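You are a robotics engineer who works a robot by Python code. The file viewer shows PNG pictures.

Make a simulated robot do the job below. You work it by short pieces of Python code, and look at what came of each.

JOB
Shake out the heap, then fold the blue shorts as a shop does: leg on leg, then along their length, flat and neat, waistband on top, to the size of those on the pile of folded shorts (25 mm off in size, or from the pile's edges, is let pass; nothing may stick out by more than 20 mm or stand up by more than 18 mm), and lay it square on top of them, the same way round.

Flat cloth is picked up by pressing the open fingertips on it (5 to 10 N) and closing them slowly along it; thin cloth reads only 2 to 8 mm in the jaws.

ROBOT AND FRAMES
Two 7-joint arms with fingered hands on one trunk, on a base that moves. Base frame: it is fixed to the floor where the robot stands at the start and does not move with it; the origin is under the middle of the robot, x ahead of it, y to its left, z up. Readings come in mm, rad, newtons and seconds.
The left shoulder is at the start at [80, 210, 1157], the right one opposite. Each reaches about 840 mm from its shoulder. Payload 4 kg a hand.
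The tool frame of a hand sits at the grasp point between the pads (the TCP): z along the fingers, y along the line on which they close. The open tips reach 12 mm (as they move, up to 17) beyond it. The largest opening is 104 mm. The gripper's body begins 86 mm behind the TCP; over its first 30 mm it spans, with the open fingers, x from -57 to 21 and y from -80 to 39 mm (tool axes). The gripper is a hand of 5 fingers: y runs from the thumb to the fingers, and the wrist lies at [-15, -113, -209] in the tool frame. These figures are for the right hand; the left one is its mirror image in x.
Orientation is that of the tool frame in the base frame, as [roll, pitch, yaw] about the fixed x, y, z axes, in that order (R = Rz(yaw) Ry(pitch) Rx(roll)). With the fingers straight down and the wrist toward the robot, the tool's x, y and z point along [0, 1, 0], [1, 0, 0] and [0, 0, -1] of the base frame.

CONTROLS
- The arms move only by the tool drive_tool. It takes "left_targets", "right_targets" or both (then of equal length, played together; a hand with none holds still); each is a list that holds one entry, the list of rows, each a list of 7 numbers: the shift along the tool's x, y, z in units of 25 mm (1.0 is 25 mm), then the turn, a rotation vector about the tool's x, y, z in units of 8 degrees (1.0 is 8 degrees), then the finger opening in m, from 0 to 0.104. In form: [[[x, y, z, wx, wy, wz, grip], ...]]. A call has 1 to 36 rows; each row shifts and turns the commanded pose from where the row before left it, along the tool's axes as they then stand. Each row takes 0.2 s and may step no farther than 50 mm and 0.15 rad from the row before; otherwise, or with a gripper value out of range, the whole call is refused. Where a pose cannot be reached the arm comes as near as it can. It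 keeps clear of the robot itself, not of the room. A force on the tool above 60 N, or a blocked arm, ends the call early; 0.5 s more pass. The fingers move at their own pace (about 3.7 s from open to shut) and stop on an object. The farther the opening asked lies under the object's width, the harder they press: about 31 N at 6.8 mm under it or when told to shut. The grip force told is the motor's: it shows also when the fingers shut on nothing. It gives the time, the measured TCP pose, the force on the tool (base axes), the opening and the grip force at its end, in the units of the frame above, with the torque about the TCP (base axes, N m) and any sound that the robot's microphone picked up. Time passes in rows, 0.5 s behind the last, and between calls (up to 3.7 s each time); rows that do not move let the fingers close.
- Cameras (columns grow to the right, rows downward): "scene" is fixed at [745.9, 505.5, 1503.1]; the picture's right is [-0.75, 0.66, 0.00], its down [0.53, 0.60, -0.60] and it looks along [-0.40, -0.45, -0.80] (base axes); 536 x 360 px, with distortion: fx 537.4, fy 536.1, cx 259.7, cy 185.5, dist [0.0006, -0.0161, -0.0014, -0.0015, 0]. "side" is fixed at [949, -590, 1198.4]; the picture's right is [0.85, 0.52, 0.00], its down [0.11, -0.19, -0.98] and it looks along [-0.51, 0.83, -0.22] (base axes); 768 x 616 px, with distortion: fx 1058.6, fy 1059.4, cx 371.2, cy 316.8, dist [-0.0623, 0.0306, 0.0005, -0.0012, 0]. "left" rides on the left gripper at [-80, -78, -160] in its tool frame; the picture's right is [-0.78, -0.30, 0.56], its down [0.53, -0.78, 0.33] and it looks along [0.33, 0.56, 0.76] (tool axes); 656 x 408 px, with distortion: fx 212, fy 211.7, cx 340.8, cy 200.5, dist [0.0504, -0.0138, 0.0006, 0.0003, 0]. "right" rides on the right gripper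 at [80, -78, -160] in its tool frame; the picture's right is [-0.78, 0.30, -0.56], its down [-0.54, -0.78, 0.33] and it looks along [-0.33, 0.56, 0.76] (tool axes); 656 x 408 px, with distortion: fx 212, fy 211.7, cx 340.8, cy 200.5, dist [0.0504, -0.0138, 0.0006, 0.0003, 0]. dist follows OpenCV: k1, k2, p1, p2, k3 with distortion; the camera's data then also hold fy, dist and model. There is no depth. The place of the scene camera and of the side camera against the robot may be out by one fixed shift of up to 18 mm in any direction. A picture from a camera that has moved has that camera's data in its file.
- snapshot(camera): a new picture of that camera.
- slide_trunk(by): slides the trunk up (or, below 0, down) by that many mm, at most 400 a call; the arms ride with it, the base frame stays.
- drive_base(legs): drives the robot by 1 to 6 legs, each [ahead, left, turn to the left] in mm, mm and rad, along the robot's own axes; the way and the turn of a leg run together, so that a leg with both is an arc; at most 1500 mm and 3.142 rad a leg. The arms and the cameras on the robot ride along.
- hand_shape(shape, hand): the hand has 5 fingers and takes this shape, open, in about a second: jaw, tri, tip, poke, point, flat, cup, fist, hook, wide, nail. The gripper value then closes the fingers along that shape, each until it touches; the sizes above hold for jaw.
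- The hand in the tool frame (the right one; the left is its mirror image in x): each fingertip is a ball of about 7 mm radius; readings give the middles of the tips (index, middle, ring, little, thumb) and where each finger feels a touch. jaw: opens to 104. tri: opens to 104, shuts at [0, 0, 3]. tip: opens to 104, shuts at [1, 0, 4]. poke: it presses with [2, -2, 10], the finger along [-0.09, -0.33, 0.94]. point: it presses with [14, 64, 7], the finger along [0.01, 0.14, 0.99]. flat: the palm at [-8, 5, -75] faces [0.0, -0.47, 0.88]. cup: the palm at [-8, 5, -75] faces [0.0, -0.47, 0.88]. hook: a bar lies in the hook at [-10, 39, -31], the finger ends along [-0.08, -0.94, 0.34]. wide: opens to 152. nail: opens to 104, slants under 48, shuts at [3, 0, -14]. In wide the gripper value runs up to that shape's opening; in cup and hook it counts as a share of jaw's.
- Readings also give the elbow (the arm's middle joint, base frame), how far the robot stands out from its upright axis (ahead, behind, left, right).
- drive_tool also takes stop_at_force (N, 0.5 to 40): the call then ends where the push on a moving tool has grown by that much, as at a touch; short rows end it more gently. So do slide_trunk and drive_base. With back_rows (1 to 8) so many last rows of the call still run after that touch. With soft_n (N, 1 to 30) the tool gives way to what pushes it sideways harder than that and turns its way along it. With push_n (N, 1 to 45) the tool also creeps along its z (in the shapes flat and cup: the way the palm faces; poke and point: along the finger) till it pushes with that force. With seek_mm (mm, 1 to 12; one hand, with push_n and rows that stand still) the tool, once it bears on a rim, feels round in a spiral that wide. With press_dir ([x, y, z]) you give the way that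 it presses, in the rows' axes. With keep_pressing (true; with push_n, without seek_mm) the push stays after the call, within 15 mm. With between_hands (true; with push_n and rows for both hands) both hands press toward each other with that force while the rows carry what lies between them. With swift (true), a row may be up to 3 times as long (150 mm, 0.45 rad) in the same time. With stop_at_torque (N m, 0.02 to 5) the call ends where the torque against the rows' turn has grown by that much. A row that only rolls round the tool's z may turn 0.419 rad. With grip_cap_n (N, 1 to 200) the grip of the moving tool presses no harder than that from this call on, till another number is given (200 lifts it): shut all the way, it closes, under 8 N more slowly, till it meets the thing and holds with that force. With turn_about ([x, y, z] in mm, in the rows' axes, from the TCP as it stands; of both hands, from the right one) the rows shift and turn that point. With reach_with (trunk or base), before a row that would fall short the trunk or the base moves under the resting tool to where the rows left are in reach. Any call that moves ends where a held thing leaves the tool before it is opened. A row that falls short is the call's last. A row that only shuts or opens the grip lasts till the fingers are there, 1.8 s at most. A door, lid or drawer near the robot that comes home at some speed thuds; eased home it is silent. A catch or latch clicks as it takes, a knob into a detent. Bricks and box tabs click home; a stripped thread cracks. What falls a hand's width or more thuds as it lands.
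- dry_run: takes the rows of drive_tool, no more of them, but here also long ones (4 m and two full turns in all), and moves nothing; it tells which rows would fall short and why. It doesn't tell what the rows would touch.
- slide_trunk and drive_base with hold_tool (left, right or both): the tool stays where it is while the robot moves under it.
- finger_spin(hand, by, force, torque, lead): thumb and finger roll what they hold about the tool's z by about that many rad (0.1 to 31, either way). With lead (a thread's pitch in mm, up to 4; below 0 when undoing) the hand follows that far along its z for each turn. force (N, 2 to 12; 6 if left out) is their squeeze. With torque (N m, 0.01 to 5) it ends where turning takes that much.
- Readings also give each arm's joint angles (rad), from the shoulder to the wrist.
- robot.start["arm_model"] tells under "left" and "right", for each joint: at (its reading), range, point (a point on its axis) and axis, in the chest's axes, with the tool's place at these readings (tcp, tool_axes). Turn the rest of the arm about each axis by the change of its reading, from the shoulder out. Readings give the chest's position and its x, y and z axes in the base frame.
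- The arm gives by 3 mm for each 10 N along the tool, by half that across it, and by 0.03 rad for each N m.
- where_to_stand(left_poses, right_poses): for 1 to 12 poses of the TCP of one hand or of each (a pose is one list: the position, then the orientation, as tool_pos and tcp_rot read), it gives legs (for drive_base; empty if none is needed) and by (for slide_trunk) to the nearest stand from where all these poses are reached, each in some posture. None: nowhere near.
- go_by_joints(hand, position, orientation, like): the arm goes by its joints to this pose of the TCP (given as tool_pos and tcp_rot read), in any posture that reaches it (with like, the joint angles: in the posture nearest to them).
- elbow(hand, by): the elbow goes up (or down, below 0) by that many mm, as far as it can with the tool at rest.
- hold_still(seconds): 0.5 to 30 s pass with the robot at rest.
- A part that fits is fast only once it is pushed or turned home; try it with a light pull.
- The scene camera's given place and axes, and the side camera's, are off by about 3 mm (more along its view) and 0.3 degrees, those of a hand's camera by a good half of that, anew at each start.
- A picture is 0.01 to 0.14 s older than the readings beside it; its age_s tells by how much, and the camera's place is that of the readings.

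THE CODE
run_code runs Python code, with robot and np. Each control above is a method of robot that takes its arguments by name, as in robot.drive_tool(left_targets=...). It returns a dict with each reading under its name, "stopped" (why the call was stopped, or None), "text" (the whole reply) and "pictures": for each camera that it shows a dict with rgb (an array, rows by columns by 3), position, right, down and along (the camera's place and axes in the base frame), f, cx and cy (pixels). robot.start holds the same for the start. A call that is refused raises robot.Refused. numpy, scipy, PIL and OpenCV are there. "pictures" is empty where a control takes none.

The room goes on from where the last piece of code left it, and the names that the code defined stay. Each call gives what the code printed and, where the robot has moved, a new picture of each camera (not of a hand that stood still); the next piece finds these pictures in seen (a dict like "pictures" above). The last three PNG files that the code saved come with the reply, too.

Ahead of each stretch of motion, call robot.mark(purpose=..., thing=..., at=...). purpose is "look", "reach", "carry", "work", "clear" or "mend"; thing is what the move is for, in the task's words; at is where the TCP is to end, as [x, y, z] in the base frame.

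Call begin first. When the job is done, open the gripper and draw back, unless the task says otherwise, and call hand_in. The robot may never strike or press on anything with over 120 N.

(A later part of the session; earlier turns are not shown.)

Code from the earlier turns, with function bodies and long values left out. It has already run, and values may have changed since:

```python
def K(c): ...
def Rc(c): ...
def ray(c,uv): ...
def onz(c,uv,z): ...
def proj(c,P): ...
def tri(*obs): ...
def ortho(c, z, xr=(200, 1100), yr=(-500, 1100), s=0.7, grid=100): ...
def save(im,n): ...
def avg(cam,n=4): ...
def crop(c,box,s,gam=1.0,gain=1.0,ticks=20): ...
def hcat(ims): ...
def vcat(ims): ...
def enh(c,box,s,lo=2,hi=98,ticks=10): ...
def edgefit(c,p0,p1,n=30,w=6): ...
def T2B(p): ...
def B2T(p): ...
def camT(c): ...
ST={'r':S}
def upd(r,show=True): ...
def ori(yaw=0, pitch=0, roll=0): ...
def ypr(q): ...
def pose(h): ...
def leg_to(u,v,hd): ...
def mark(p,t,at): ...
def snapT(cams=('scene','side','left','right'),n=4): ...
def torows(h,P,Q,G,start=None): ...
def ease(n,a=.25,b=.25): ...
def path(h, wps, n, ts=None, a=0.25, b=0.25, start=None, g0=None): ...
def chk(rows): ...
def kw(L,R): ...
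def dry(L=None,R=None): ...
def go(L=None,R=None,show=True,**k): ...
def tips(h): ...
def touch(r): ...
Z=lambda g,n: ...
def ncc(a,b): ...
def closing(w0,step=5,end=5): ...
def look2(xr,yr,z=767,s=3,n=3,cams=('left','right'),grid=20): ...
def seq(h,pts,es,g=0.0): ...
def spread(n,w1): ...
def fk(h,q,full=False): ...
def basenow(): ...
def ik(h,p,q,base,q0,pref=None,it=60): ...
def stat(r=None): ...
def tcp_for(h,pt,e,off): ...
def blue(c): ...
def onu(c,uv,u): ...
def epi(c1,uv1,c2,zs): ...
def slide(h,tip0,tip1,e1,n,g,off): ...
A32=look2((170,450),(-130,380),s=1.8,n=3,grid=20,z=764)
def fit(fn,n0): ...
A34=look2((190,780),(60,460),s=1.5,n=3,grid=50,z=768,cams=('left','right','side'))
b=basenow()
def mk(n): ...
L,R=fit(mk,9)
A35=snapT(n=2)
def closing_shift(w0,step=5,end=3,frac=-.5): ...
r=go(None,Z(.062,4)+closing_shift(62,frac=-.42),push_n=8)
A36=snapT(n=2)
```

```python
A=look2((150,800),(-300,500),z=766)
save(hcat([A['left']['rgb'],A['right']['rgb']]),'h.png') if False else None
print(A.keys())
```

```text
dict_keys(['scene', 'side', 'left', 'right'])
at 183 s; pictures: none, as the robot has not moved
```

```python
stat()
print(ST['r']['text'])
save(vcat([crop(A['left'],(0,0,656,408),1.5,ticks=50),crop(A['right'],(0,0,656,408),1.5,ticks=50)]),'h.png')
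save(crop(A['scene'],(0,0,536,360),2.2,ticks=50),'s.png')
save(crop(A['side'],(0,0,768,616),1.4,ticks=50),'d.png')
```

```text
stopped: None clock 182.3
left T [247.3 276.7 769. ] ypr [-90.2  35.2   0.7] F [ 2.8 -1.4  1. ] w 0.0 gf 31.1 elb [ 63. 693. 978.]
right T [599.7 361.3 772.9] ypr [15.   1.4 -0.1] F [3.6 0.4 9.5] w 12.1 gf 30.9 elb [ 307.   88. 1053.]
base T [ -5. 330.] hd -0.0 chest z 1237.6
q [1.531, 0.478, -2.398, 1.501, 1.902, -0.737, -1.857] [0.063, 0.92, -1.391, 0.874, 0.438, -0.771, 0.86]
clock: 182.3
left_tool_pos: [148.8, 340.0, 769.0]
left_tcp_rot: [2.527, -0.01, 0.321]
left_force: [3.1, -0.5, 1.0]
left_mean force: [3.19, -0.6, 0.92]
left_ft_torque: [0.52, 0.11, -0.11]
left_gripper_width: 0.0
left_gripper_force: 31.1
left_shape: jaw
left_fingertips: [[-6.7, 3.2, 4.2], [7.4, 3.5, 5.0], [27.1, 0.9, 1.0], [42.3, 2.9, -12.6], [1.5, -6.2, 1.9]]
left_joint angles: [1.531, 0.478, -2.398, 1.501, 1.902, -0.737, -1.857]
left_elbow: [-156.0, 678.0, 978.0]
right_tool_pos: [457.3, 530.1, 772.9]
right_tcp_rot: [3.117, 0.002, 2.15]
right_force: [3.3, 1.5, 9.5]
right_mean force: [3.06, 1.85, 8.55]
right_ft_torque: [-0.31, 0.04, 0.18]
right_gripper_width: 12.1
right_gripper_force: 30.9
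right_shape: jaw
right_fingertips: [[8.8, 14.2, 4.4], [-10.1, 13.8, 2.9], [-27.8, 12.9, 1.2], [-42.2, 11.8, -11.2], [2.4, 1.2, -2.2]]
right_joint angles: [0.063, 0.92, -1.391, 0.874, 0.438, -0.771, 0.86]
right_elbow: [264.0, 179.0, 1053.0]
right joints allow a turn about the tool's z of: [1.047, -0.349]
trunk travel left (down, up): [-613.0, 227.0]
robot x, y, heading: [-107.6, 311.9, 0.316]
stands out: [660.0, 270.0, 440.0, 320.0]
chest position: [-109.8, 313.0, 1237.6]
chest axes: [[0.9496, 0.3135, -0.0015], [-0.3135, 0.9496, -0.0003], [0.0013, 0.0008, 1.0]]
at 183 s; pictures: h.png, s.png, d.png
```

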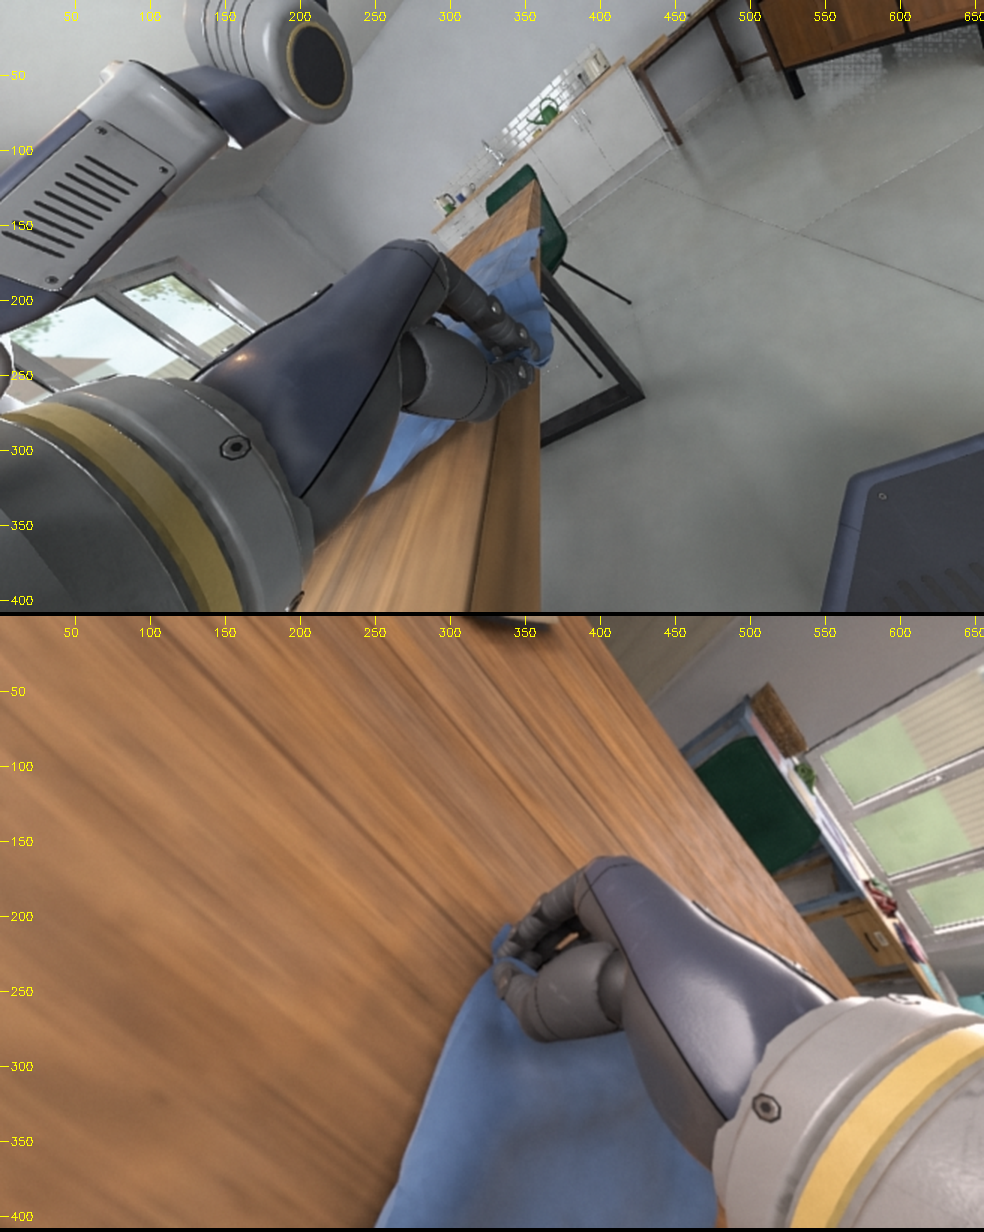

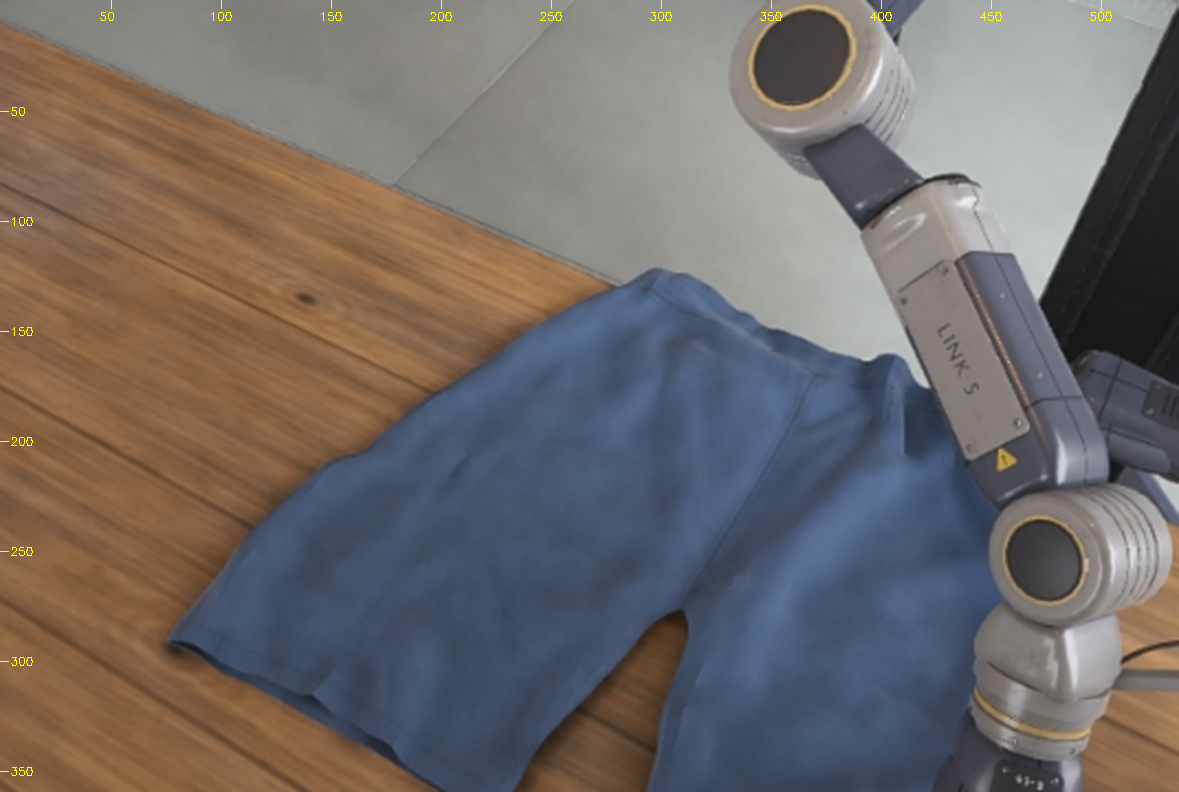

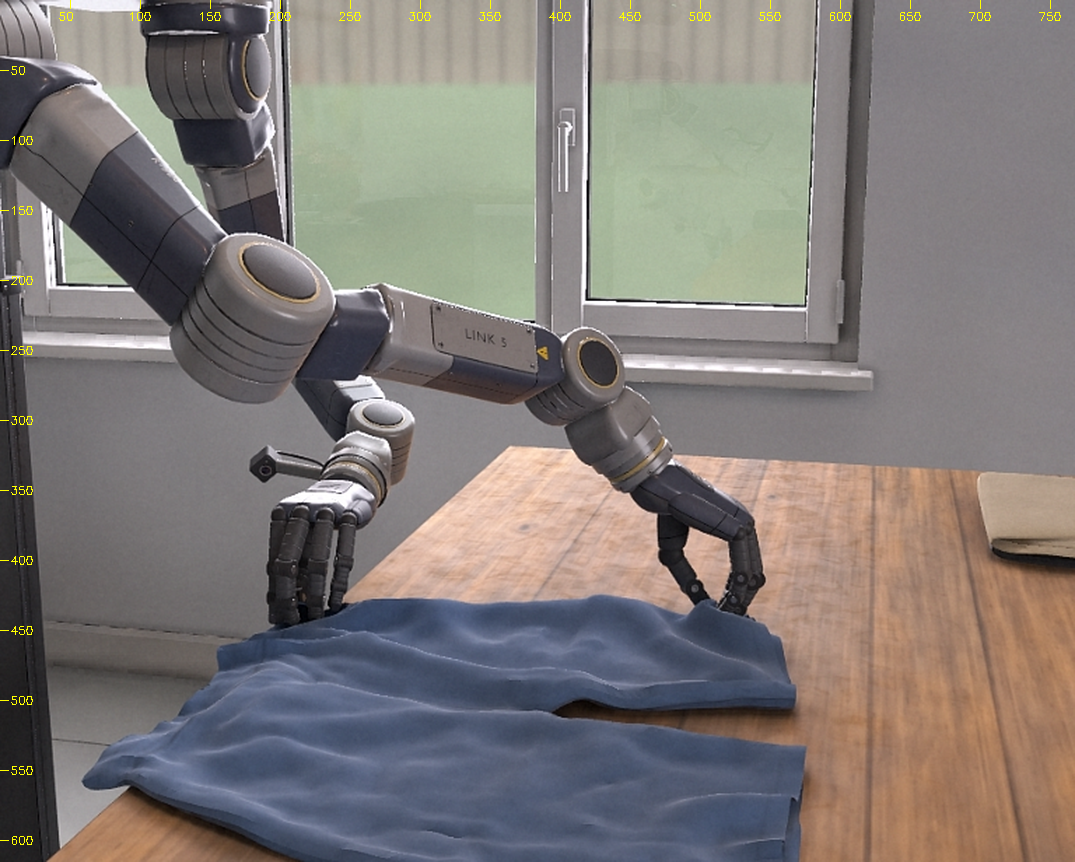

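```python
c=avg('left',8)
save(crop(c,(280,140,400,290),7,gam=.7,gain=1.2,ticks=10),'h.png')
save(crop(A['side'],(130,380,330,520),5,gam=.7,gain=1.2,ticks=20),'d.png')
print(tips('left'))
print(proj(A['left'],tips('left')))
```

```text
[[240.64583781 271.66655013 767.34684759]
 [254.75279612 271.01971108 767.00725028]
 [274.41523814 275.53350537 768.97296517]
 [289.46548502 281.80520799 781.3889152 ]
 [248.84273504 280.70736223 763.88786041]]
[[352.13386889 234.88658763]
 [340.56466882 241.99192456]
 [322.91555146 253.43048463]
 [301.00419108 256.84245931]
 [346.96592119 247.8819409 ]]
at 183 s; pictures: h.png, d.png
```

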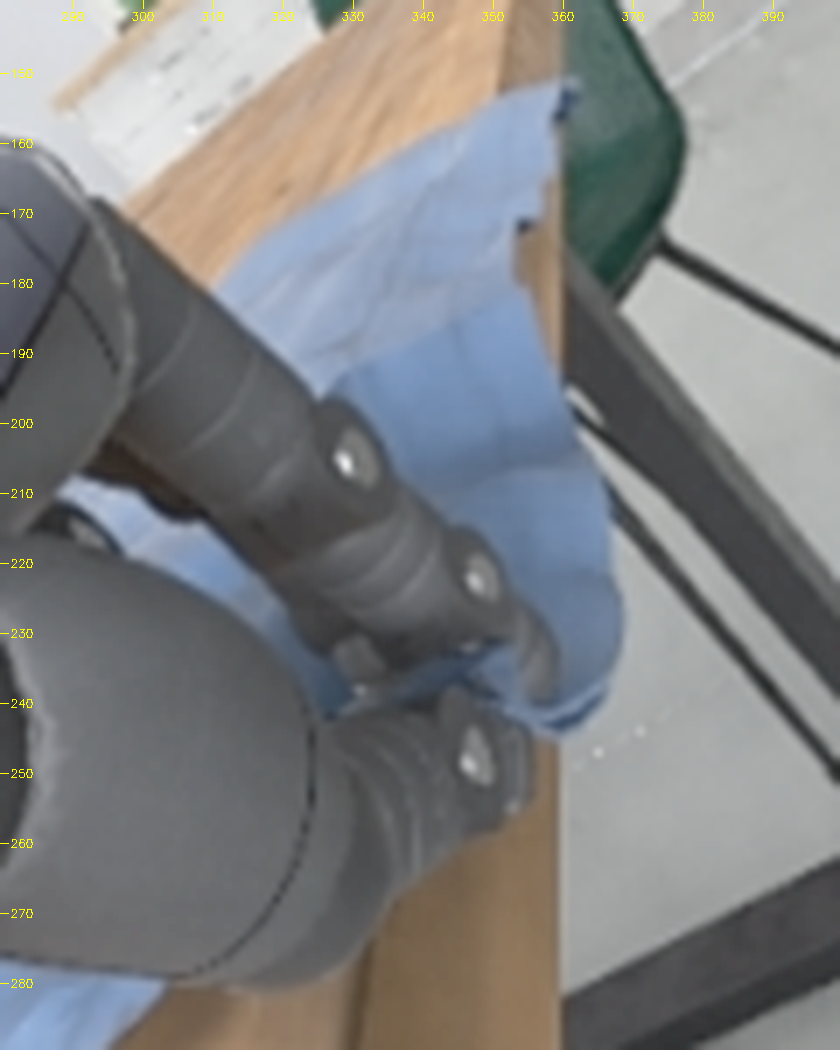

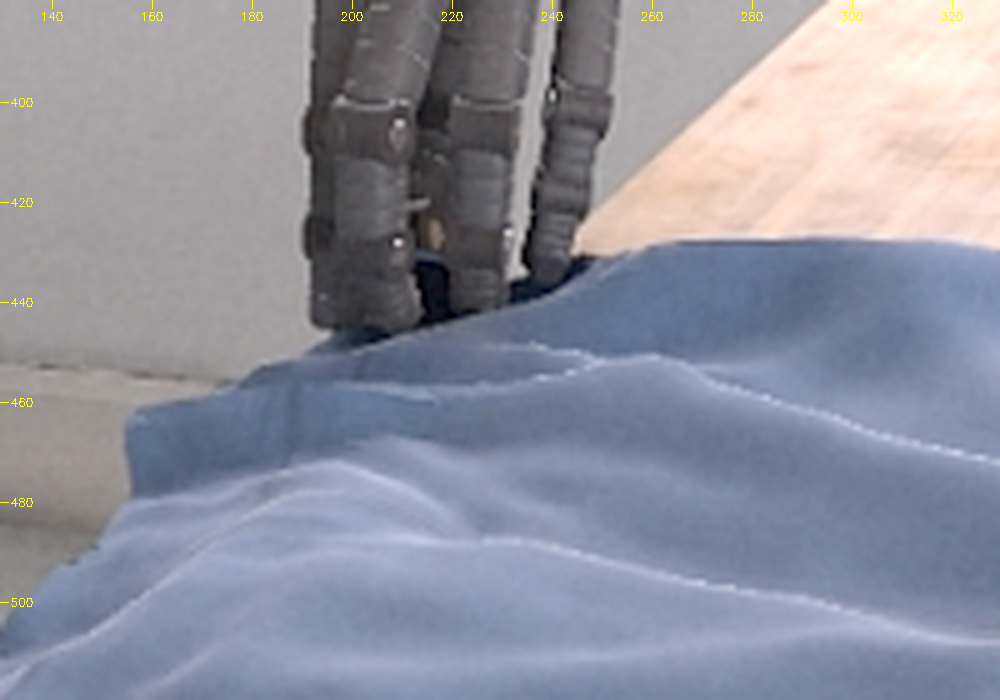

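```python
def f(n):
    L=path('left',[((246,274,805),(-90,30,0),0),((245,250,848),(-90,10,0),0)],n,ts=[.4,1])
    R=path('right',[((603,350,830),(12,1,0),0),((612,235,895),(0,5,0),0)],n,ts=[.4,1])
    return L,R
L,R=fit(f,10);dry(L,R)
mark('work','fold blue shorts leg on leg',(612,235,895))
r=go(L,R)
```

```text
steps [(np.float64(11.7), np.float64(0.087)), (np.float64(34.1), np.float64(0.057))]
every row is in reach
left fingertips at the last pose, as now bent (base frame): [[150.0, 308.0, 844.0], [163.0, 312.0, 843.0], [181.0, 321.0, 846.0], [196.0, 328.0, 859.0], [154.0, 320.0, 844.0]]
right fingertips at the last pose, as now bent (base frame): [[522.0, 419.0, 888.0], [522.0, 408.0, 889.0], [525.0, 392.0, 890.0], [530.0, 377.0, 903.0], [508.0, 415.0, 893.0]]
stopped: None clock 185.8
left T [245.8 249.4 847. ] ypr [-90.   10.   -0.4] F [ 1.9 -1.6 -1. ] w 0.0 gf 31.3 elb [148. 671. 978.]
right T [611.4 234.1 890.4] ypr [ 0.   4.6 -0.1] F [-1.1 -0.2 -0.1] w 9.4 gf 31.0 elb [ 283.   -9. 1069.]
base T [ -5. 330.] hd -0.0 chest z 1237.8
q [0.911, 0.496, -1.953, 1.913, 0.841, -0.96, -0.518] [0.473, 0.984, -1.375, 1.349, 0.394, -1.124, 0.929]
at 186 s; pictures: scene, right, left, side
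```

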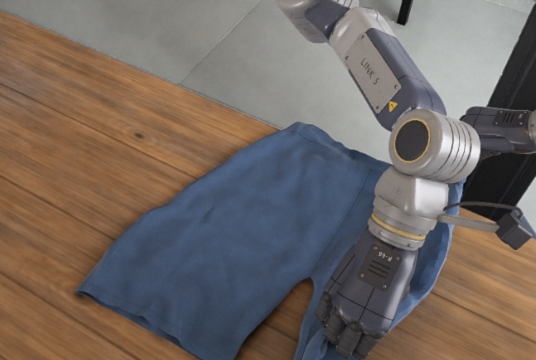

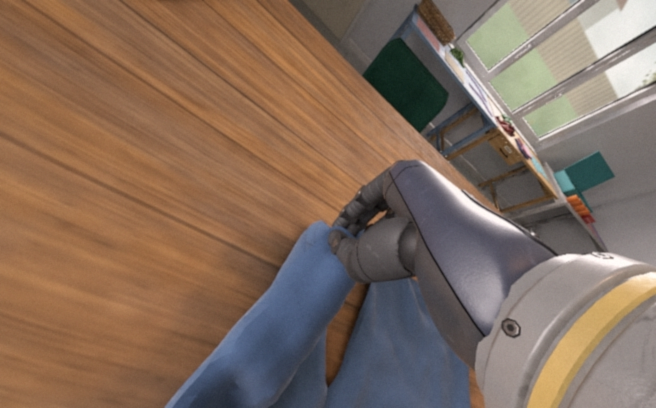

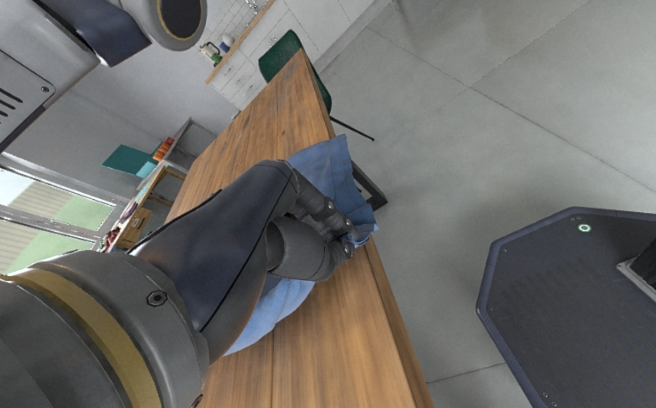

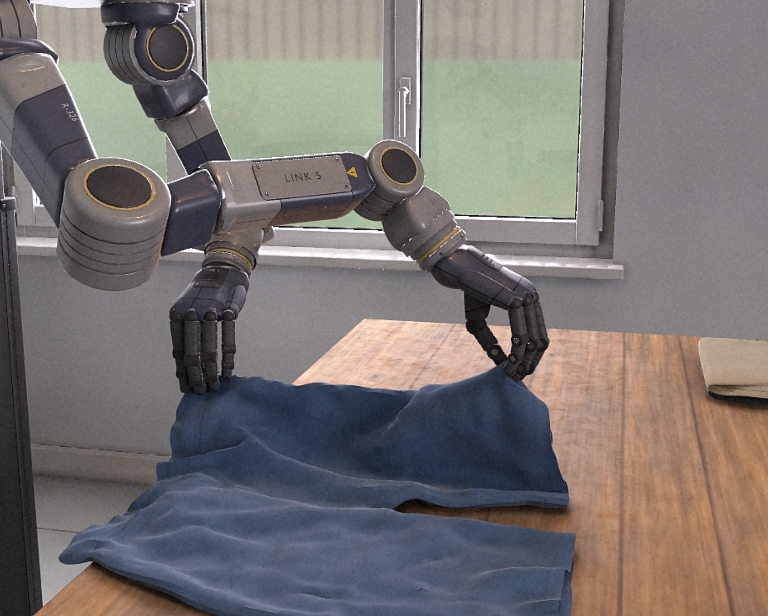

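```python
A=snapT(n=4)
save(crop(A['side'],(40,330,620,616),2.2,gam=.7,gain=1.2,ticks=50),'d.png')
save(hcat([crop(A['left'],(220,110,420,360),3,gam=.8,gain=1.1),crop(A['right'],(200,158,480,408),3,gam=.8,gain=1.1)]),'h.png')
save(crop(A['scene'],(250,100,536,360),3.5,gam=.8,gain=1.1),'s.png')
```

```text
at 186 s; pictures: d.png, h.png, s.png
```

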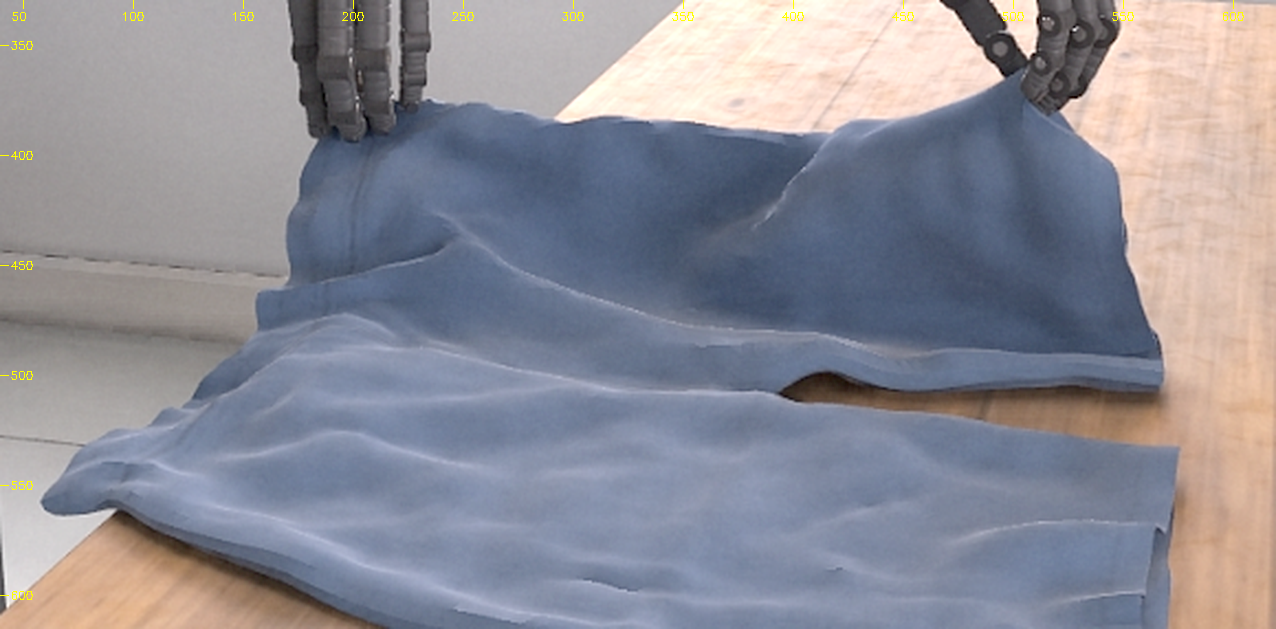

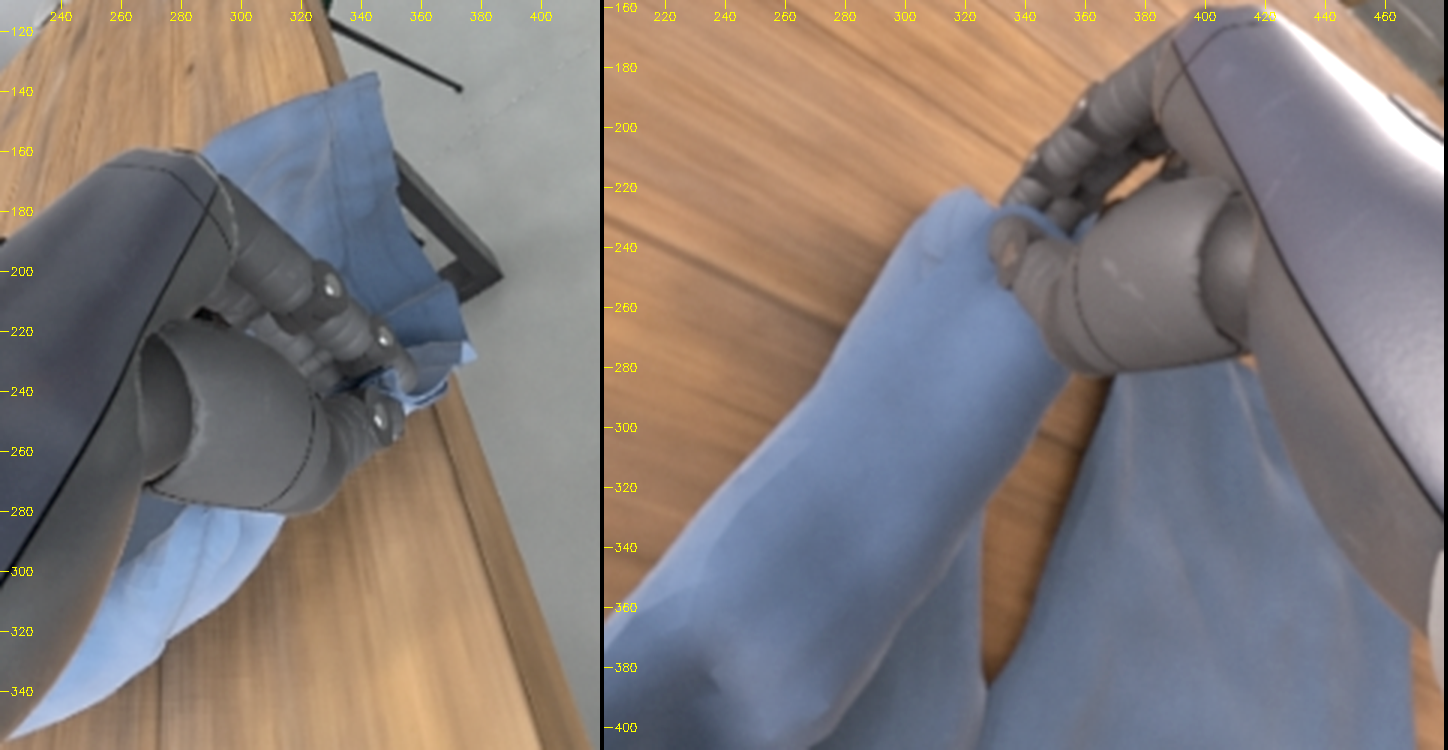

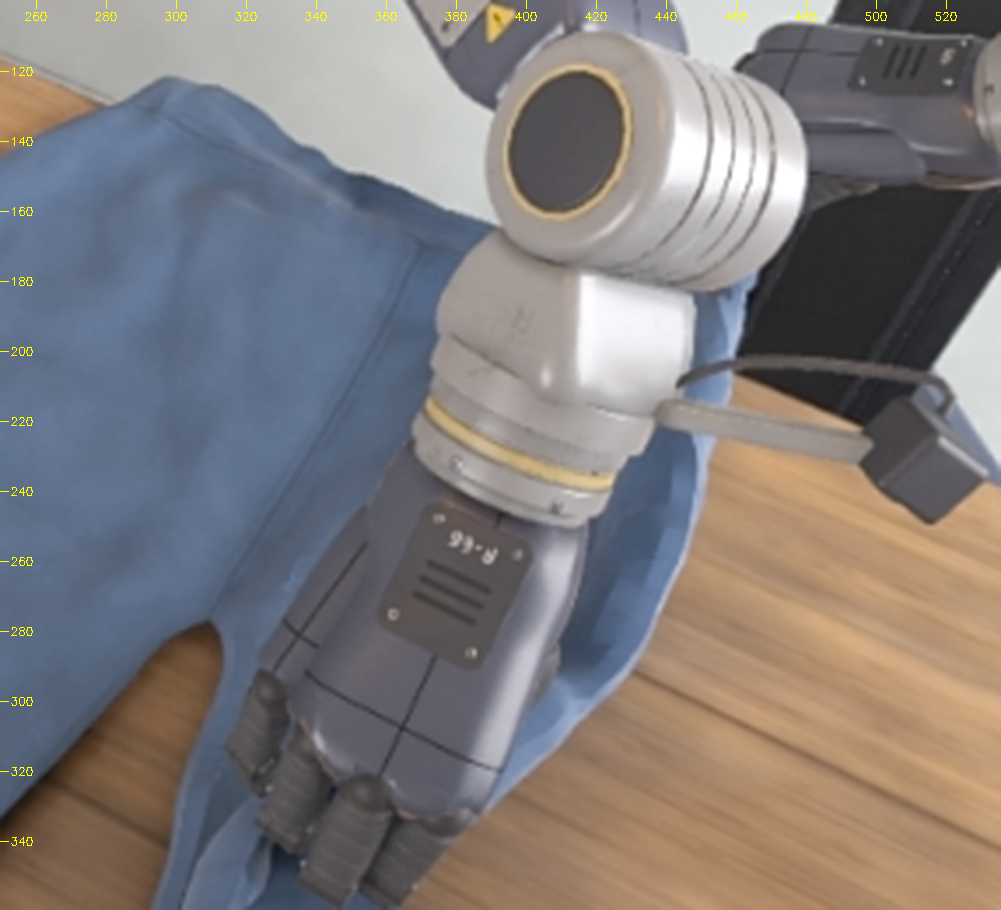

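```python
mark('work','fold blue shorts leg on leg',(611,-11,890))
r=upd(robot.drive_base(legs=[leg_to(-5,85,0)]))
```

```text
stopped: None clock 188.4
left T [245.3   4.2 847.1] ypr [-90.2   9.7  -0.3] F [ 1.8 -1.5 -0.8] w 0.0 gf 31.2 elb [149. 425. 978.]
right T [611.8 -12.1 890.4] ypr [-0.   4.6 -0. ] F [1.  0.1 1. ] w 9.4 gf 30.9 elb [ 284. -254. 1069.]
base T [-7. 83.] hd -0.2 chest z 1237.8
q [0.909, 0.496, -1.955, 1.918, 0.831, -0.965, -0.51] [0.473, 0.984, -1.375, 1.349, 0.394, -1.122, 0.929]
at 188 s; pictures: scene, right, left, side
```

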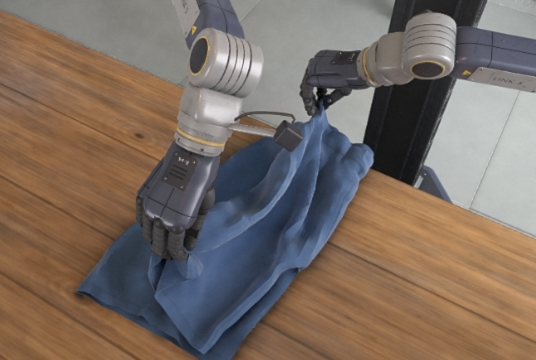

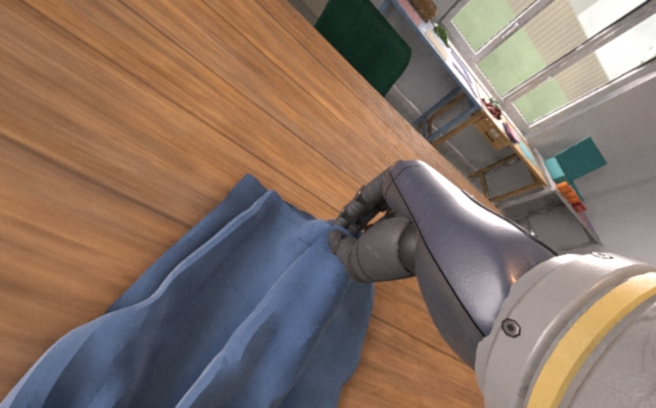

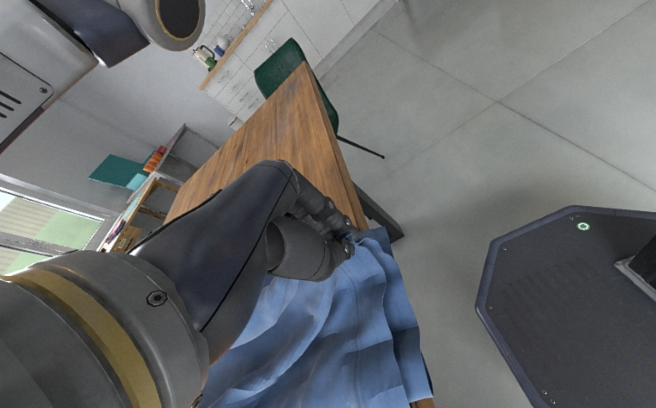

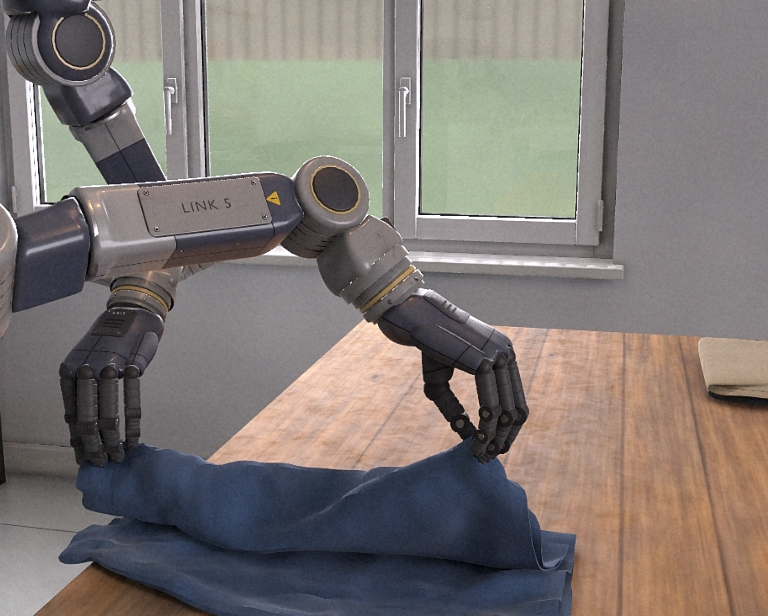

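```python
A=snapT(n=4)
save(crop(A['scene'],(60,70,400,360),3.8,gam=.8,gain=1.2),'s.png')
save(hcat([ortho(A[k],770,xr=(180,760),yr=(-220,220),s=1.5,grid=50) for k in ['scene','right','left']]),'o.png')
save(crop(A['side'],(40,400,620,616),2.2,gam=.7,gain=1.2,ticks=50),'d.png')
```

```text
at 188 s; pictures: s.png, o.png, d.png
```

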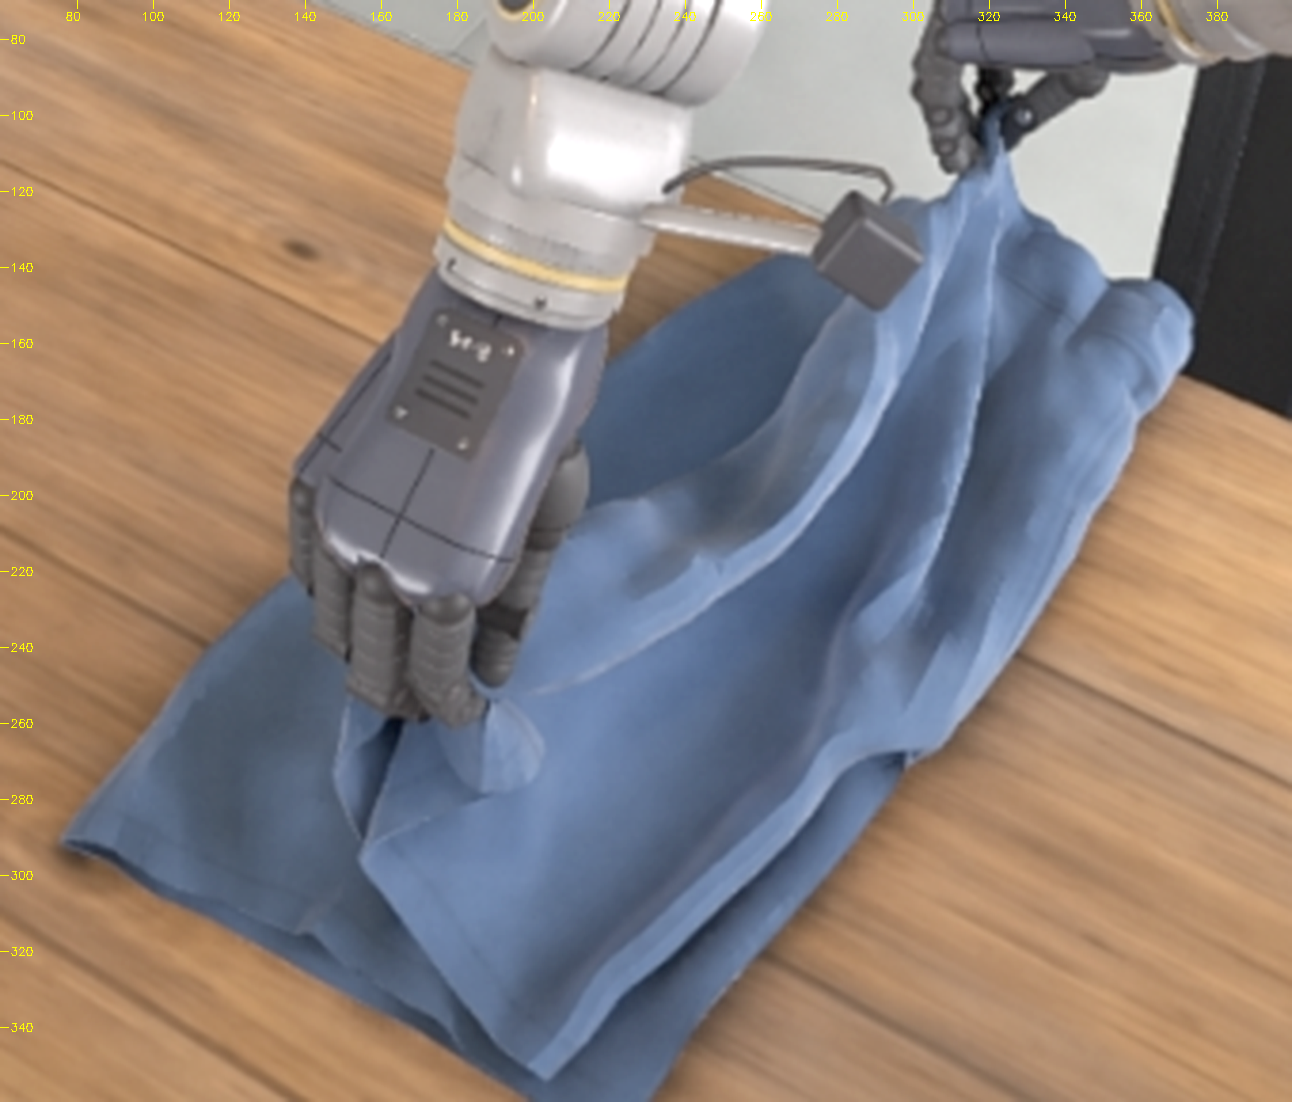

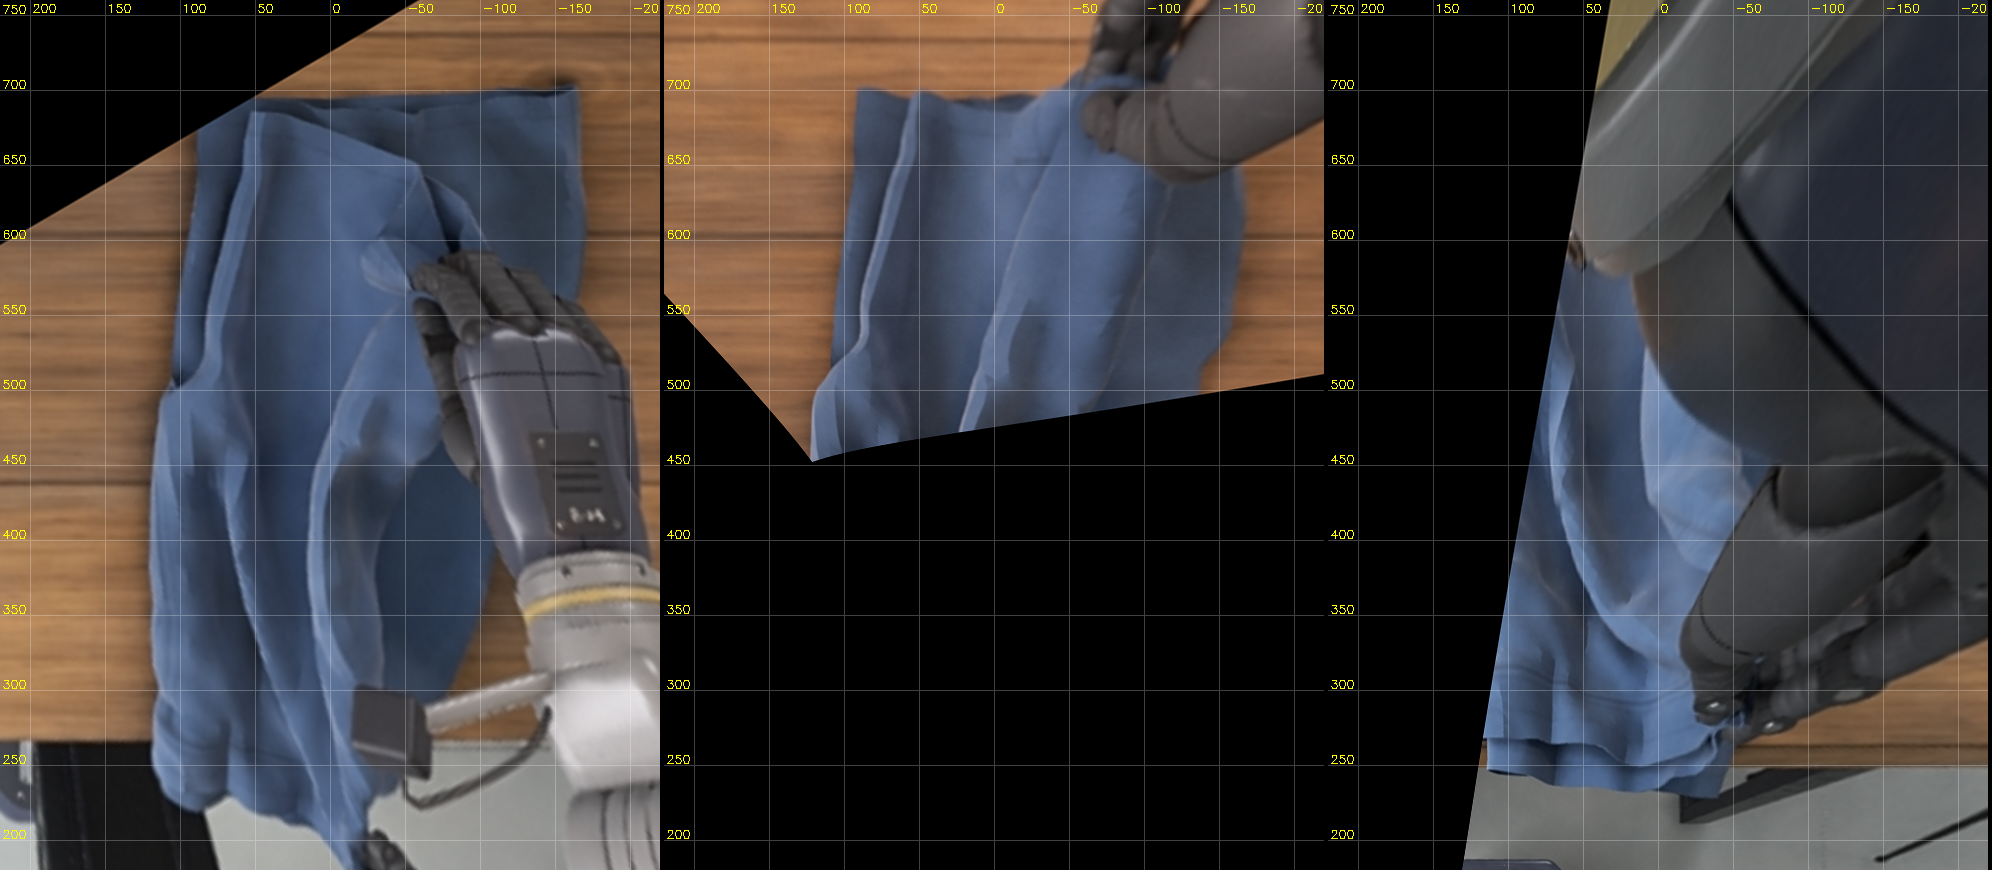

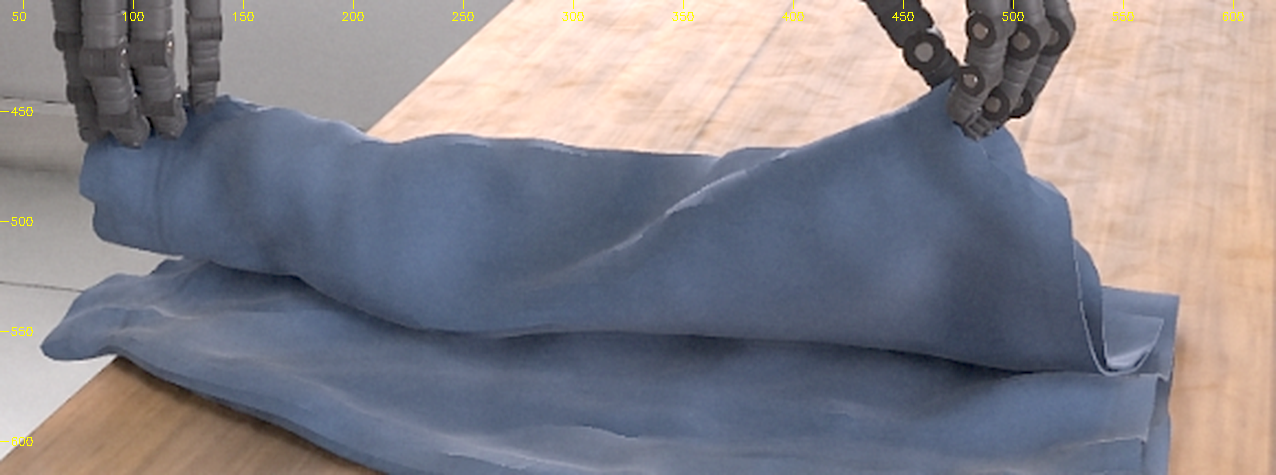

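```python
def f(n):
    L=path('left',[((247,30,885),(-90,8,0),0),((249,88,915),(-90,5,0),0)],n,ts=[.5,1])
    R=path('right',[((612,25,975),(0,8,0),0),((614,105,1035),(0,12,0),0)],n,ts=[.5,1])
    return L,R
L,R=fit(f,9);dry(L,R)
mark('work','fold blue shorts leg on leg',(614,105,1035))
r=go(L,R)
```

```text
steps [(np.float64(20.3), np.float64(0.016)), (np.float64(30.4), np.float64(0.021))]
every row is in reach
left fingertips at the last pose, as now bent (base frame): [[204.0, 156.0, 911.0], [222.0, 161.0, 911.0], [235.0, 170.0, 915.0], [250.0, 174.0, 927.0], [209.0, 168.0, 913.0]]
right fingertips at the last pose, as now bent (base frame): [[564.0, 298.0, 1034.0], [565.0, 286.0, 1035.0], [566.0, 268.0, 1036.0], [570.0, 255.0, 1049.0], [551.0, 295.0, 1038.0]]
stopped: None clock 190.6
left T [248.3  89.  915. ] ypr [-90.    4.9  -0.2] F [ 1.3 -3.3 -1.7] w 0.0 gf 30.7 elb [ 149.  480. 1013.]
right T [ 614.2  106.1 1035. ] ypr [-0.1 11.8 -0.1] F [-1.9 -1.5 -1.9] w 9.4 gf 30.8 elb [ 350. -178. 1137.]
base T [-7. 83.] hd -0.2 chest z 1238.4
q [1.073, 0.703, -1.869, 2.19, 1.021, -1.203, -0.466] [0.126, 1.248, -1.229, 1.358, 0.412, -1.417, 1.089]
at 191 s; pictures: scene, right, left, side
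```

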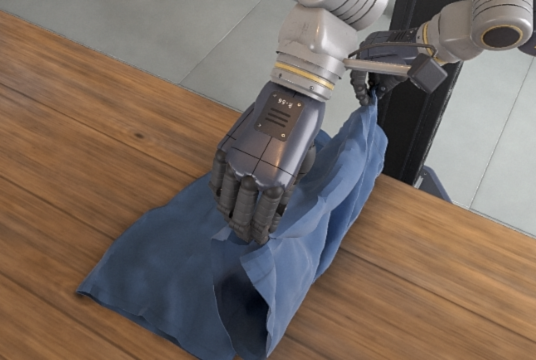

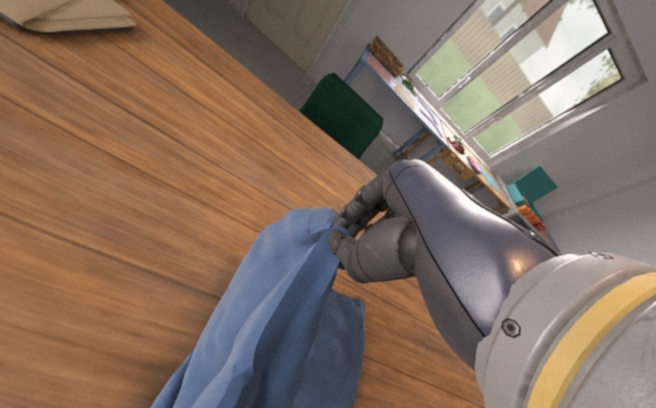

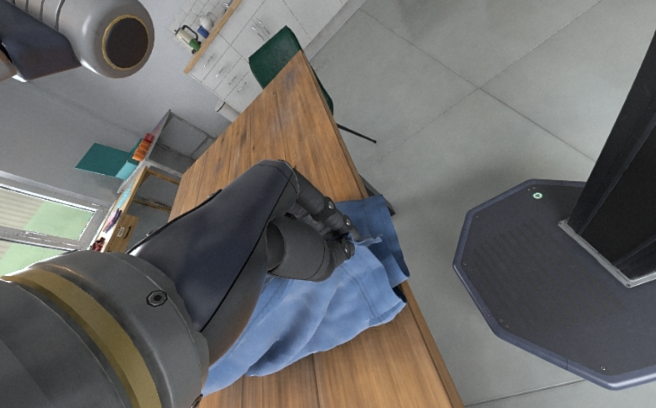

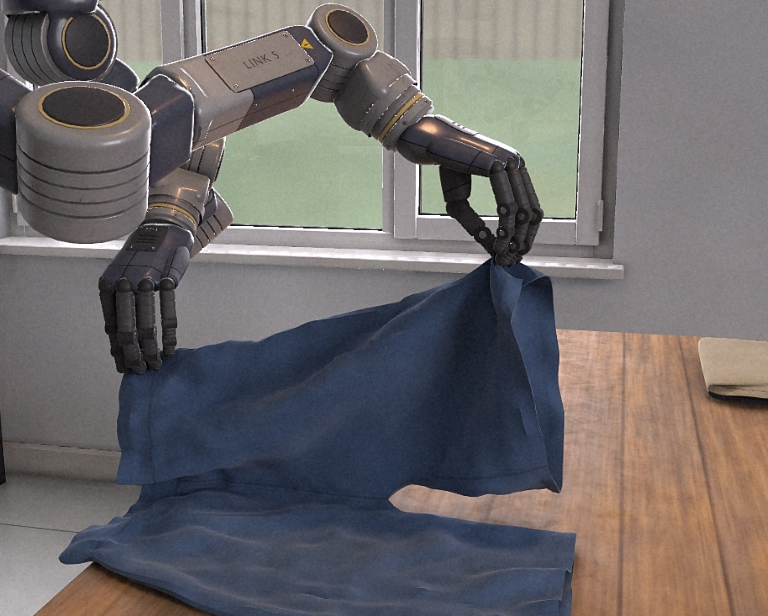

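```python
A=snapT(n=4)
save(crop(A['scene'],(160,70,420,360),3.8,gam=.8,gain=1.2),'s.png')
save(crop(A['side'],(40,230,620,616),2.4,gam=.7,gain=1.2,ticks=20),'d.png')
save(hcat([crop(A['left'],(190,170,430,408),3,gam=.8,gain=1.1),crop(A['right'],(140,170,400,408),3,gam=.8,gain=1.1)]),'h.png')
```

```text
at 193 s; pictures: s.png, d.png, h.png
```

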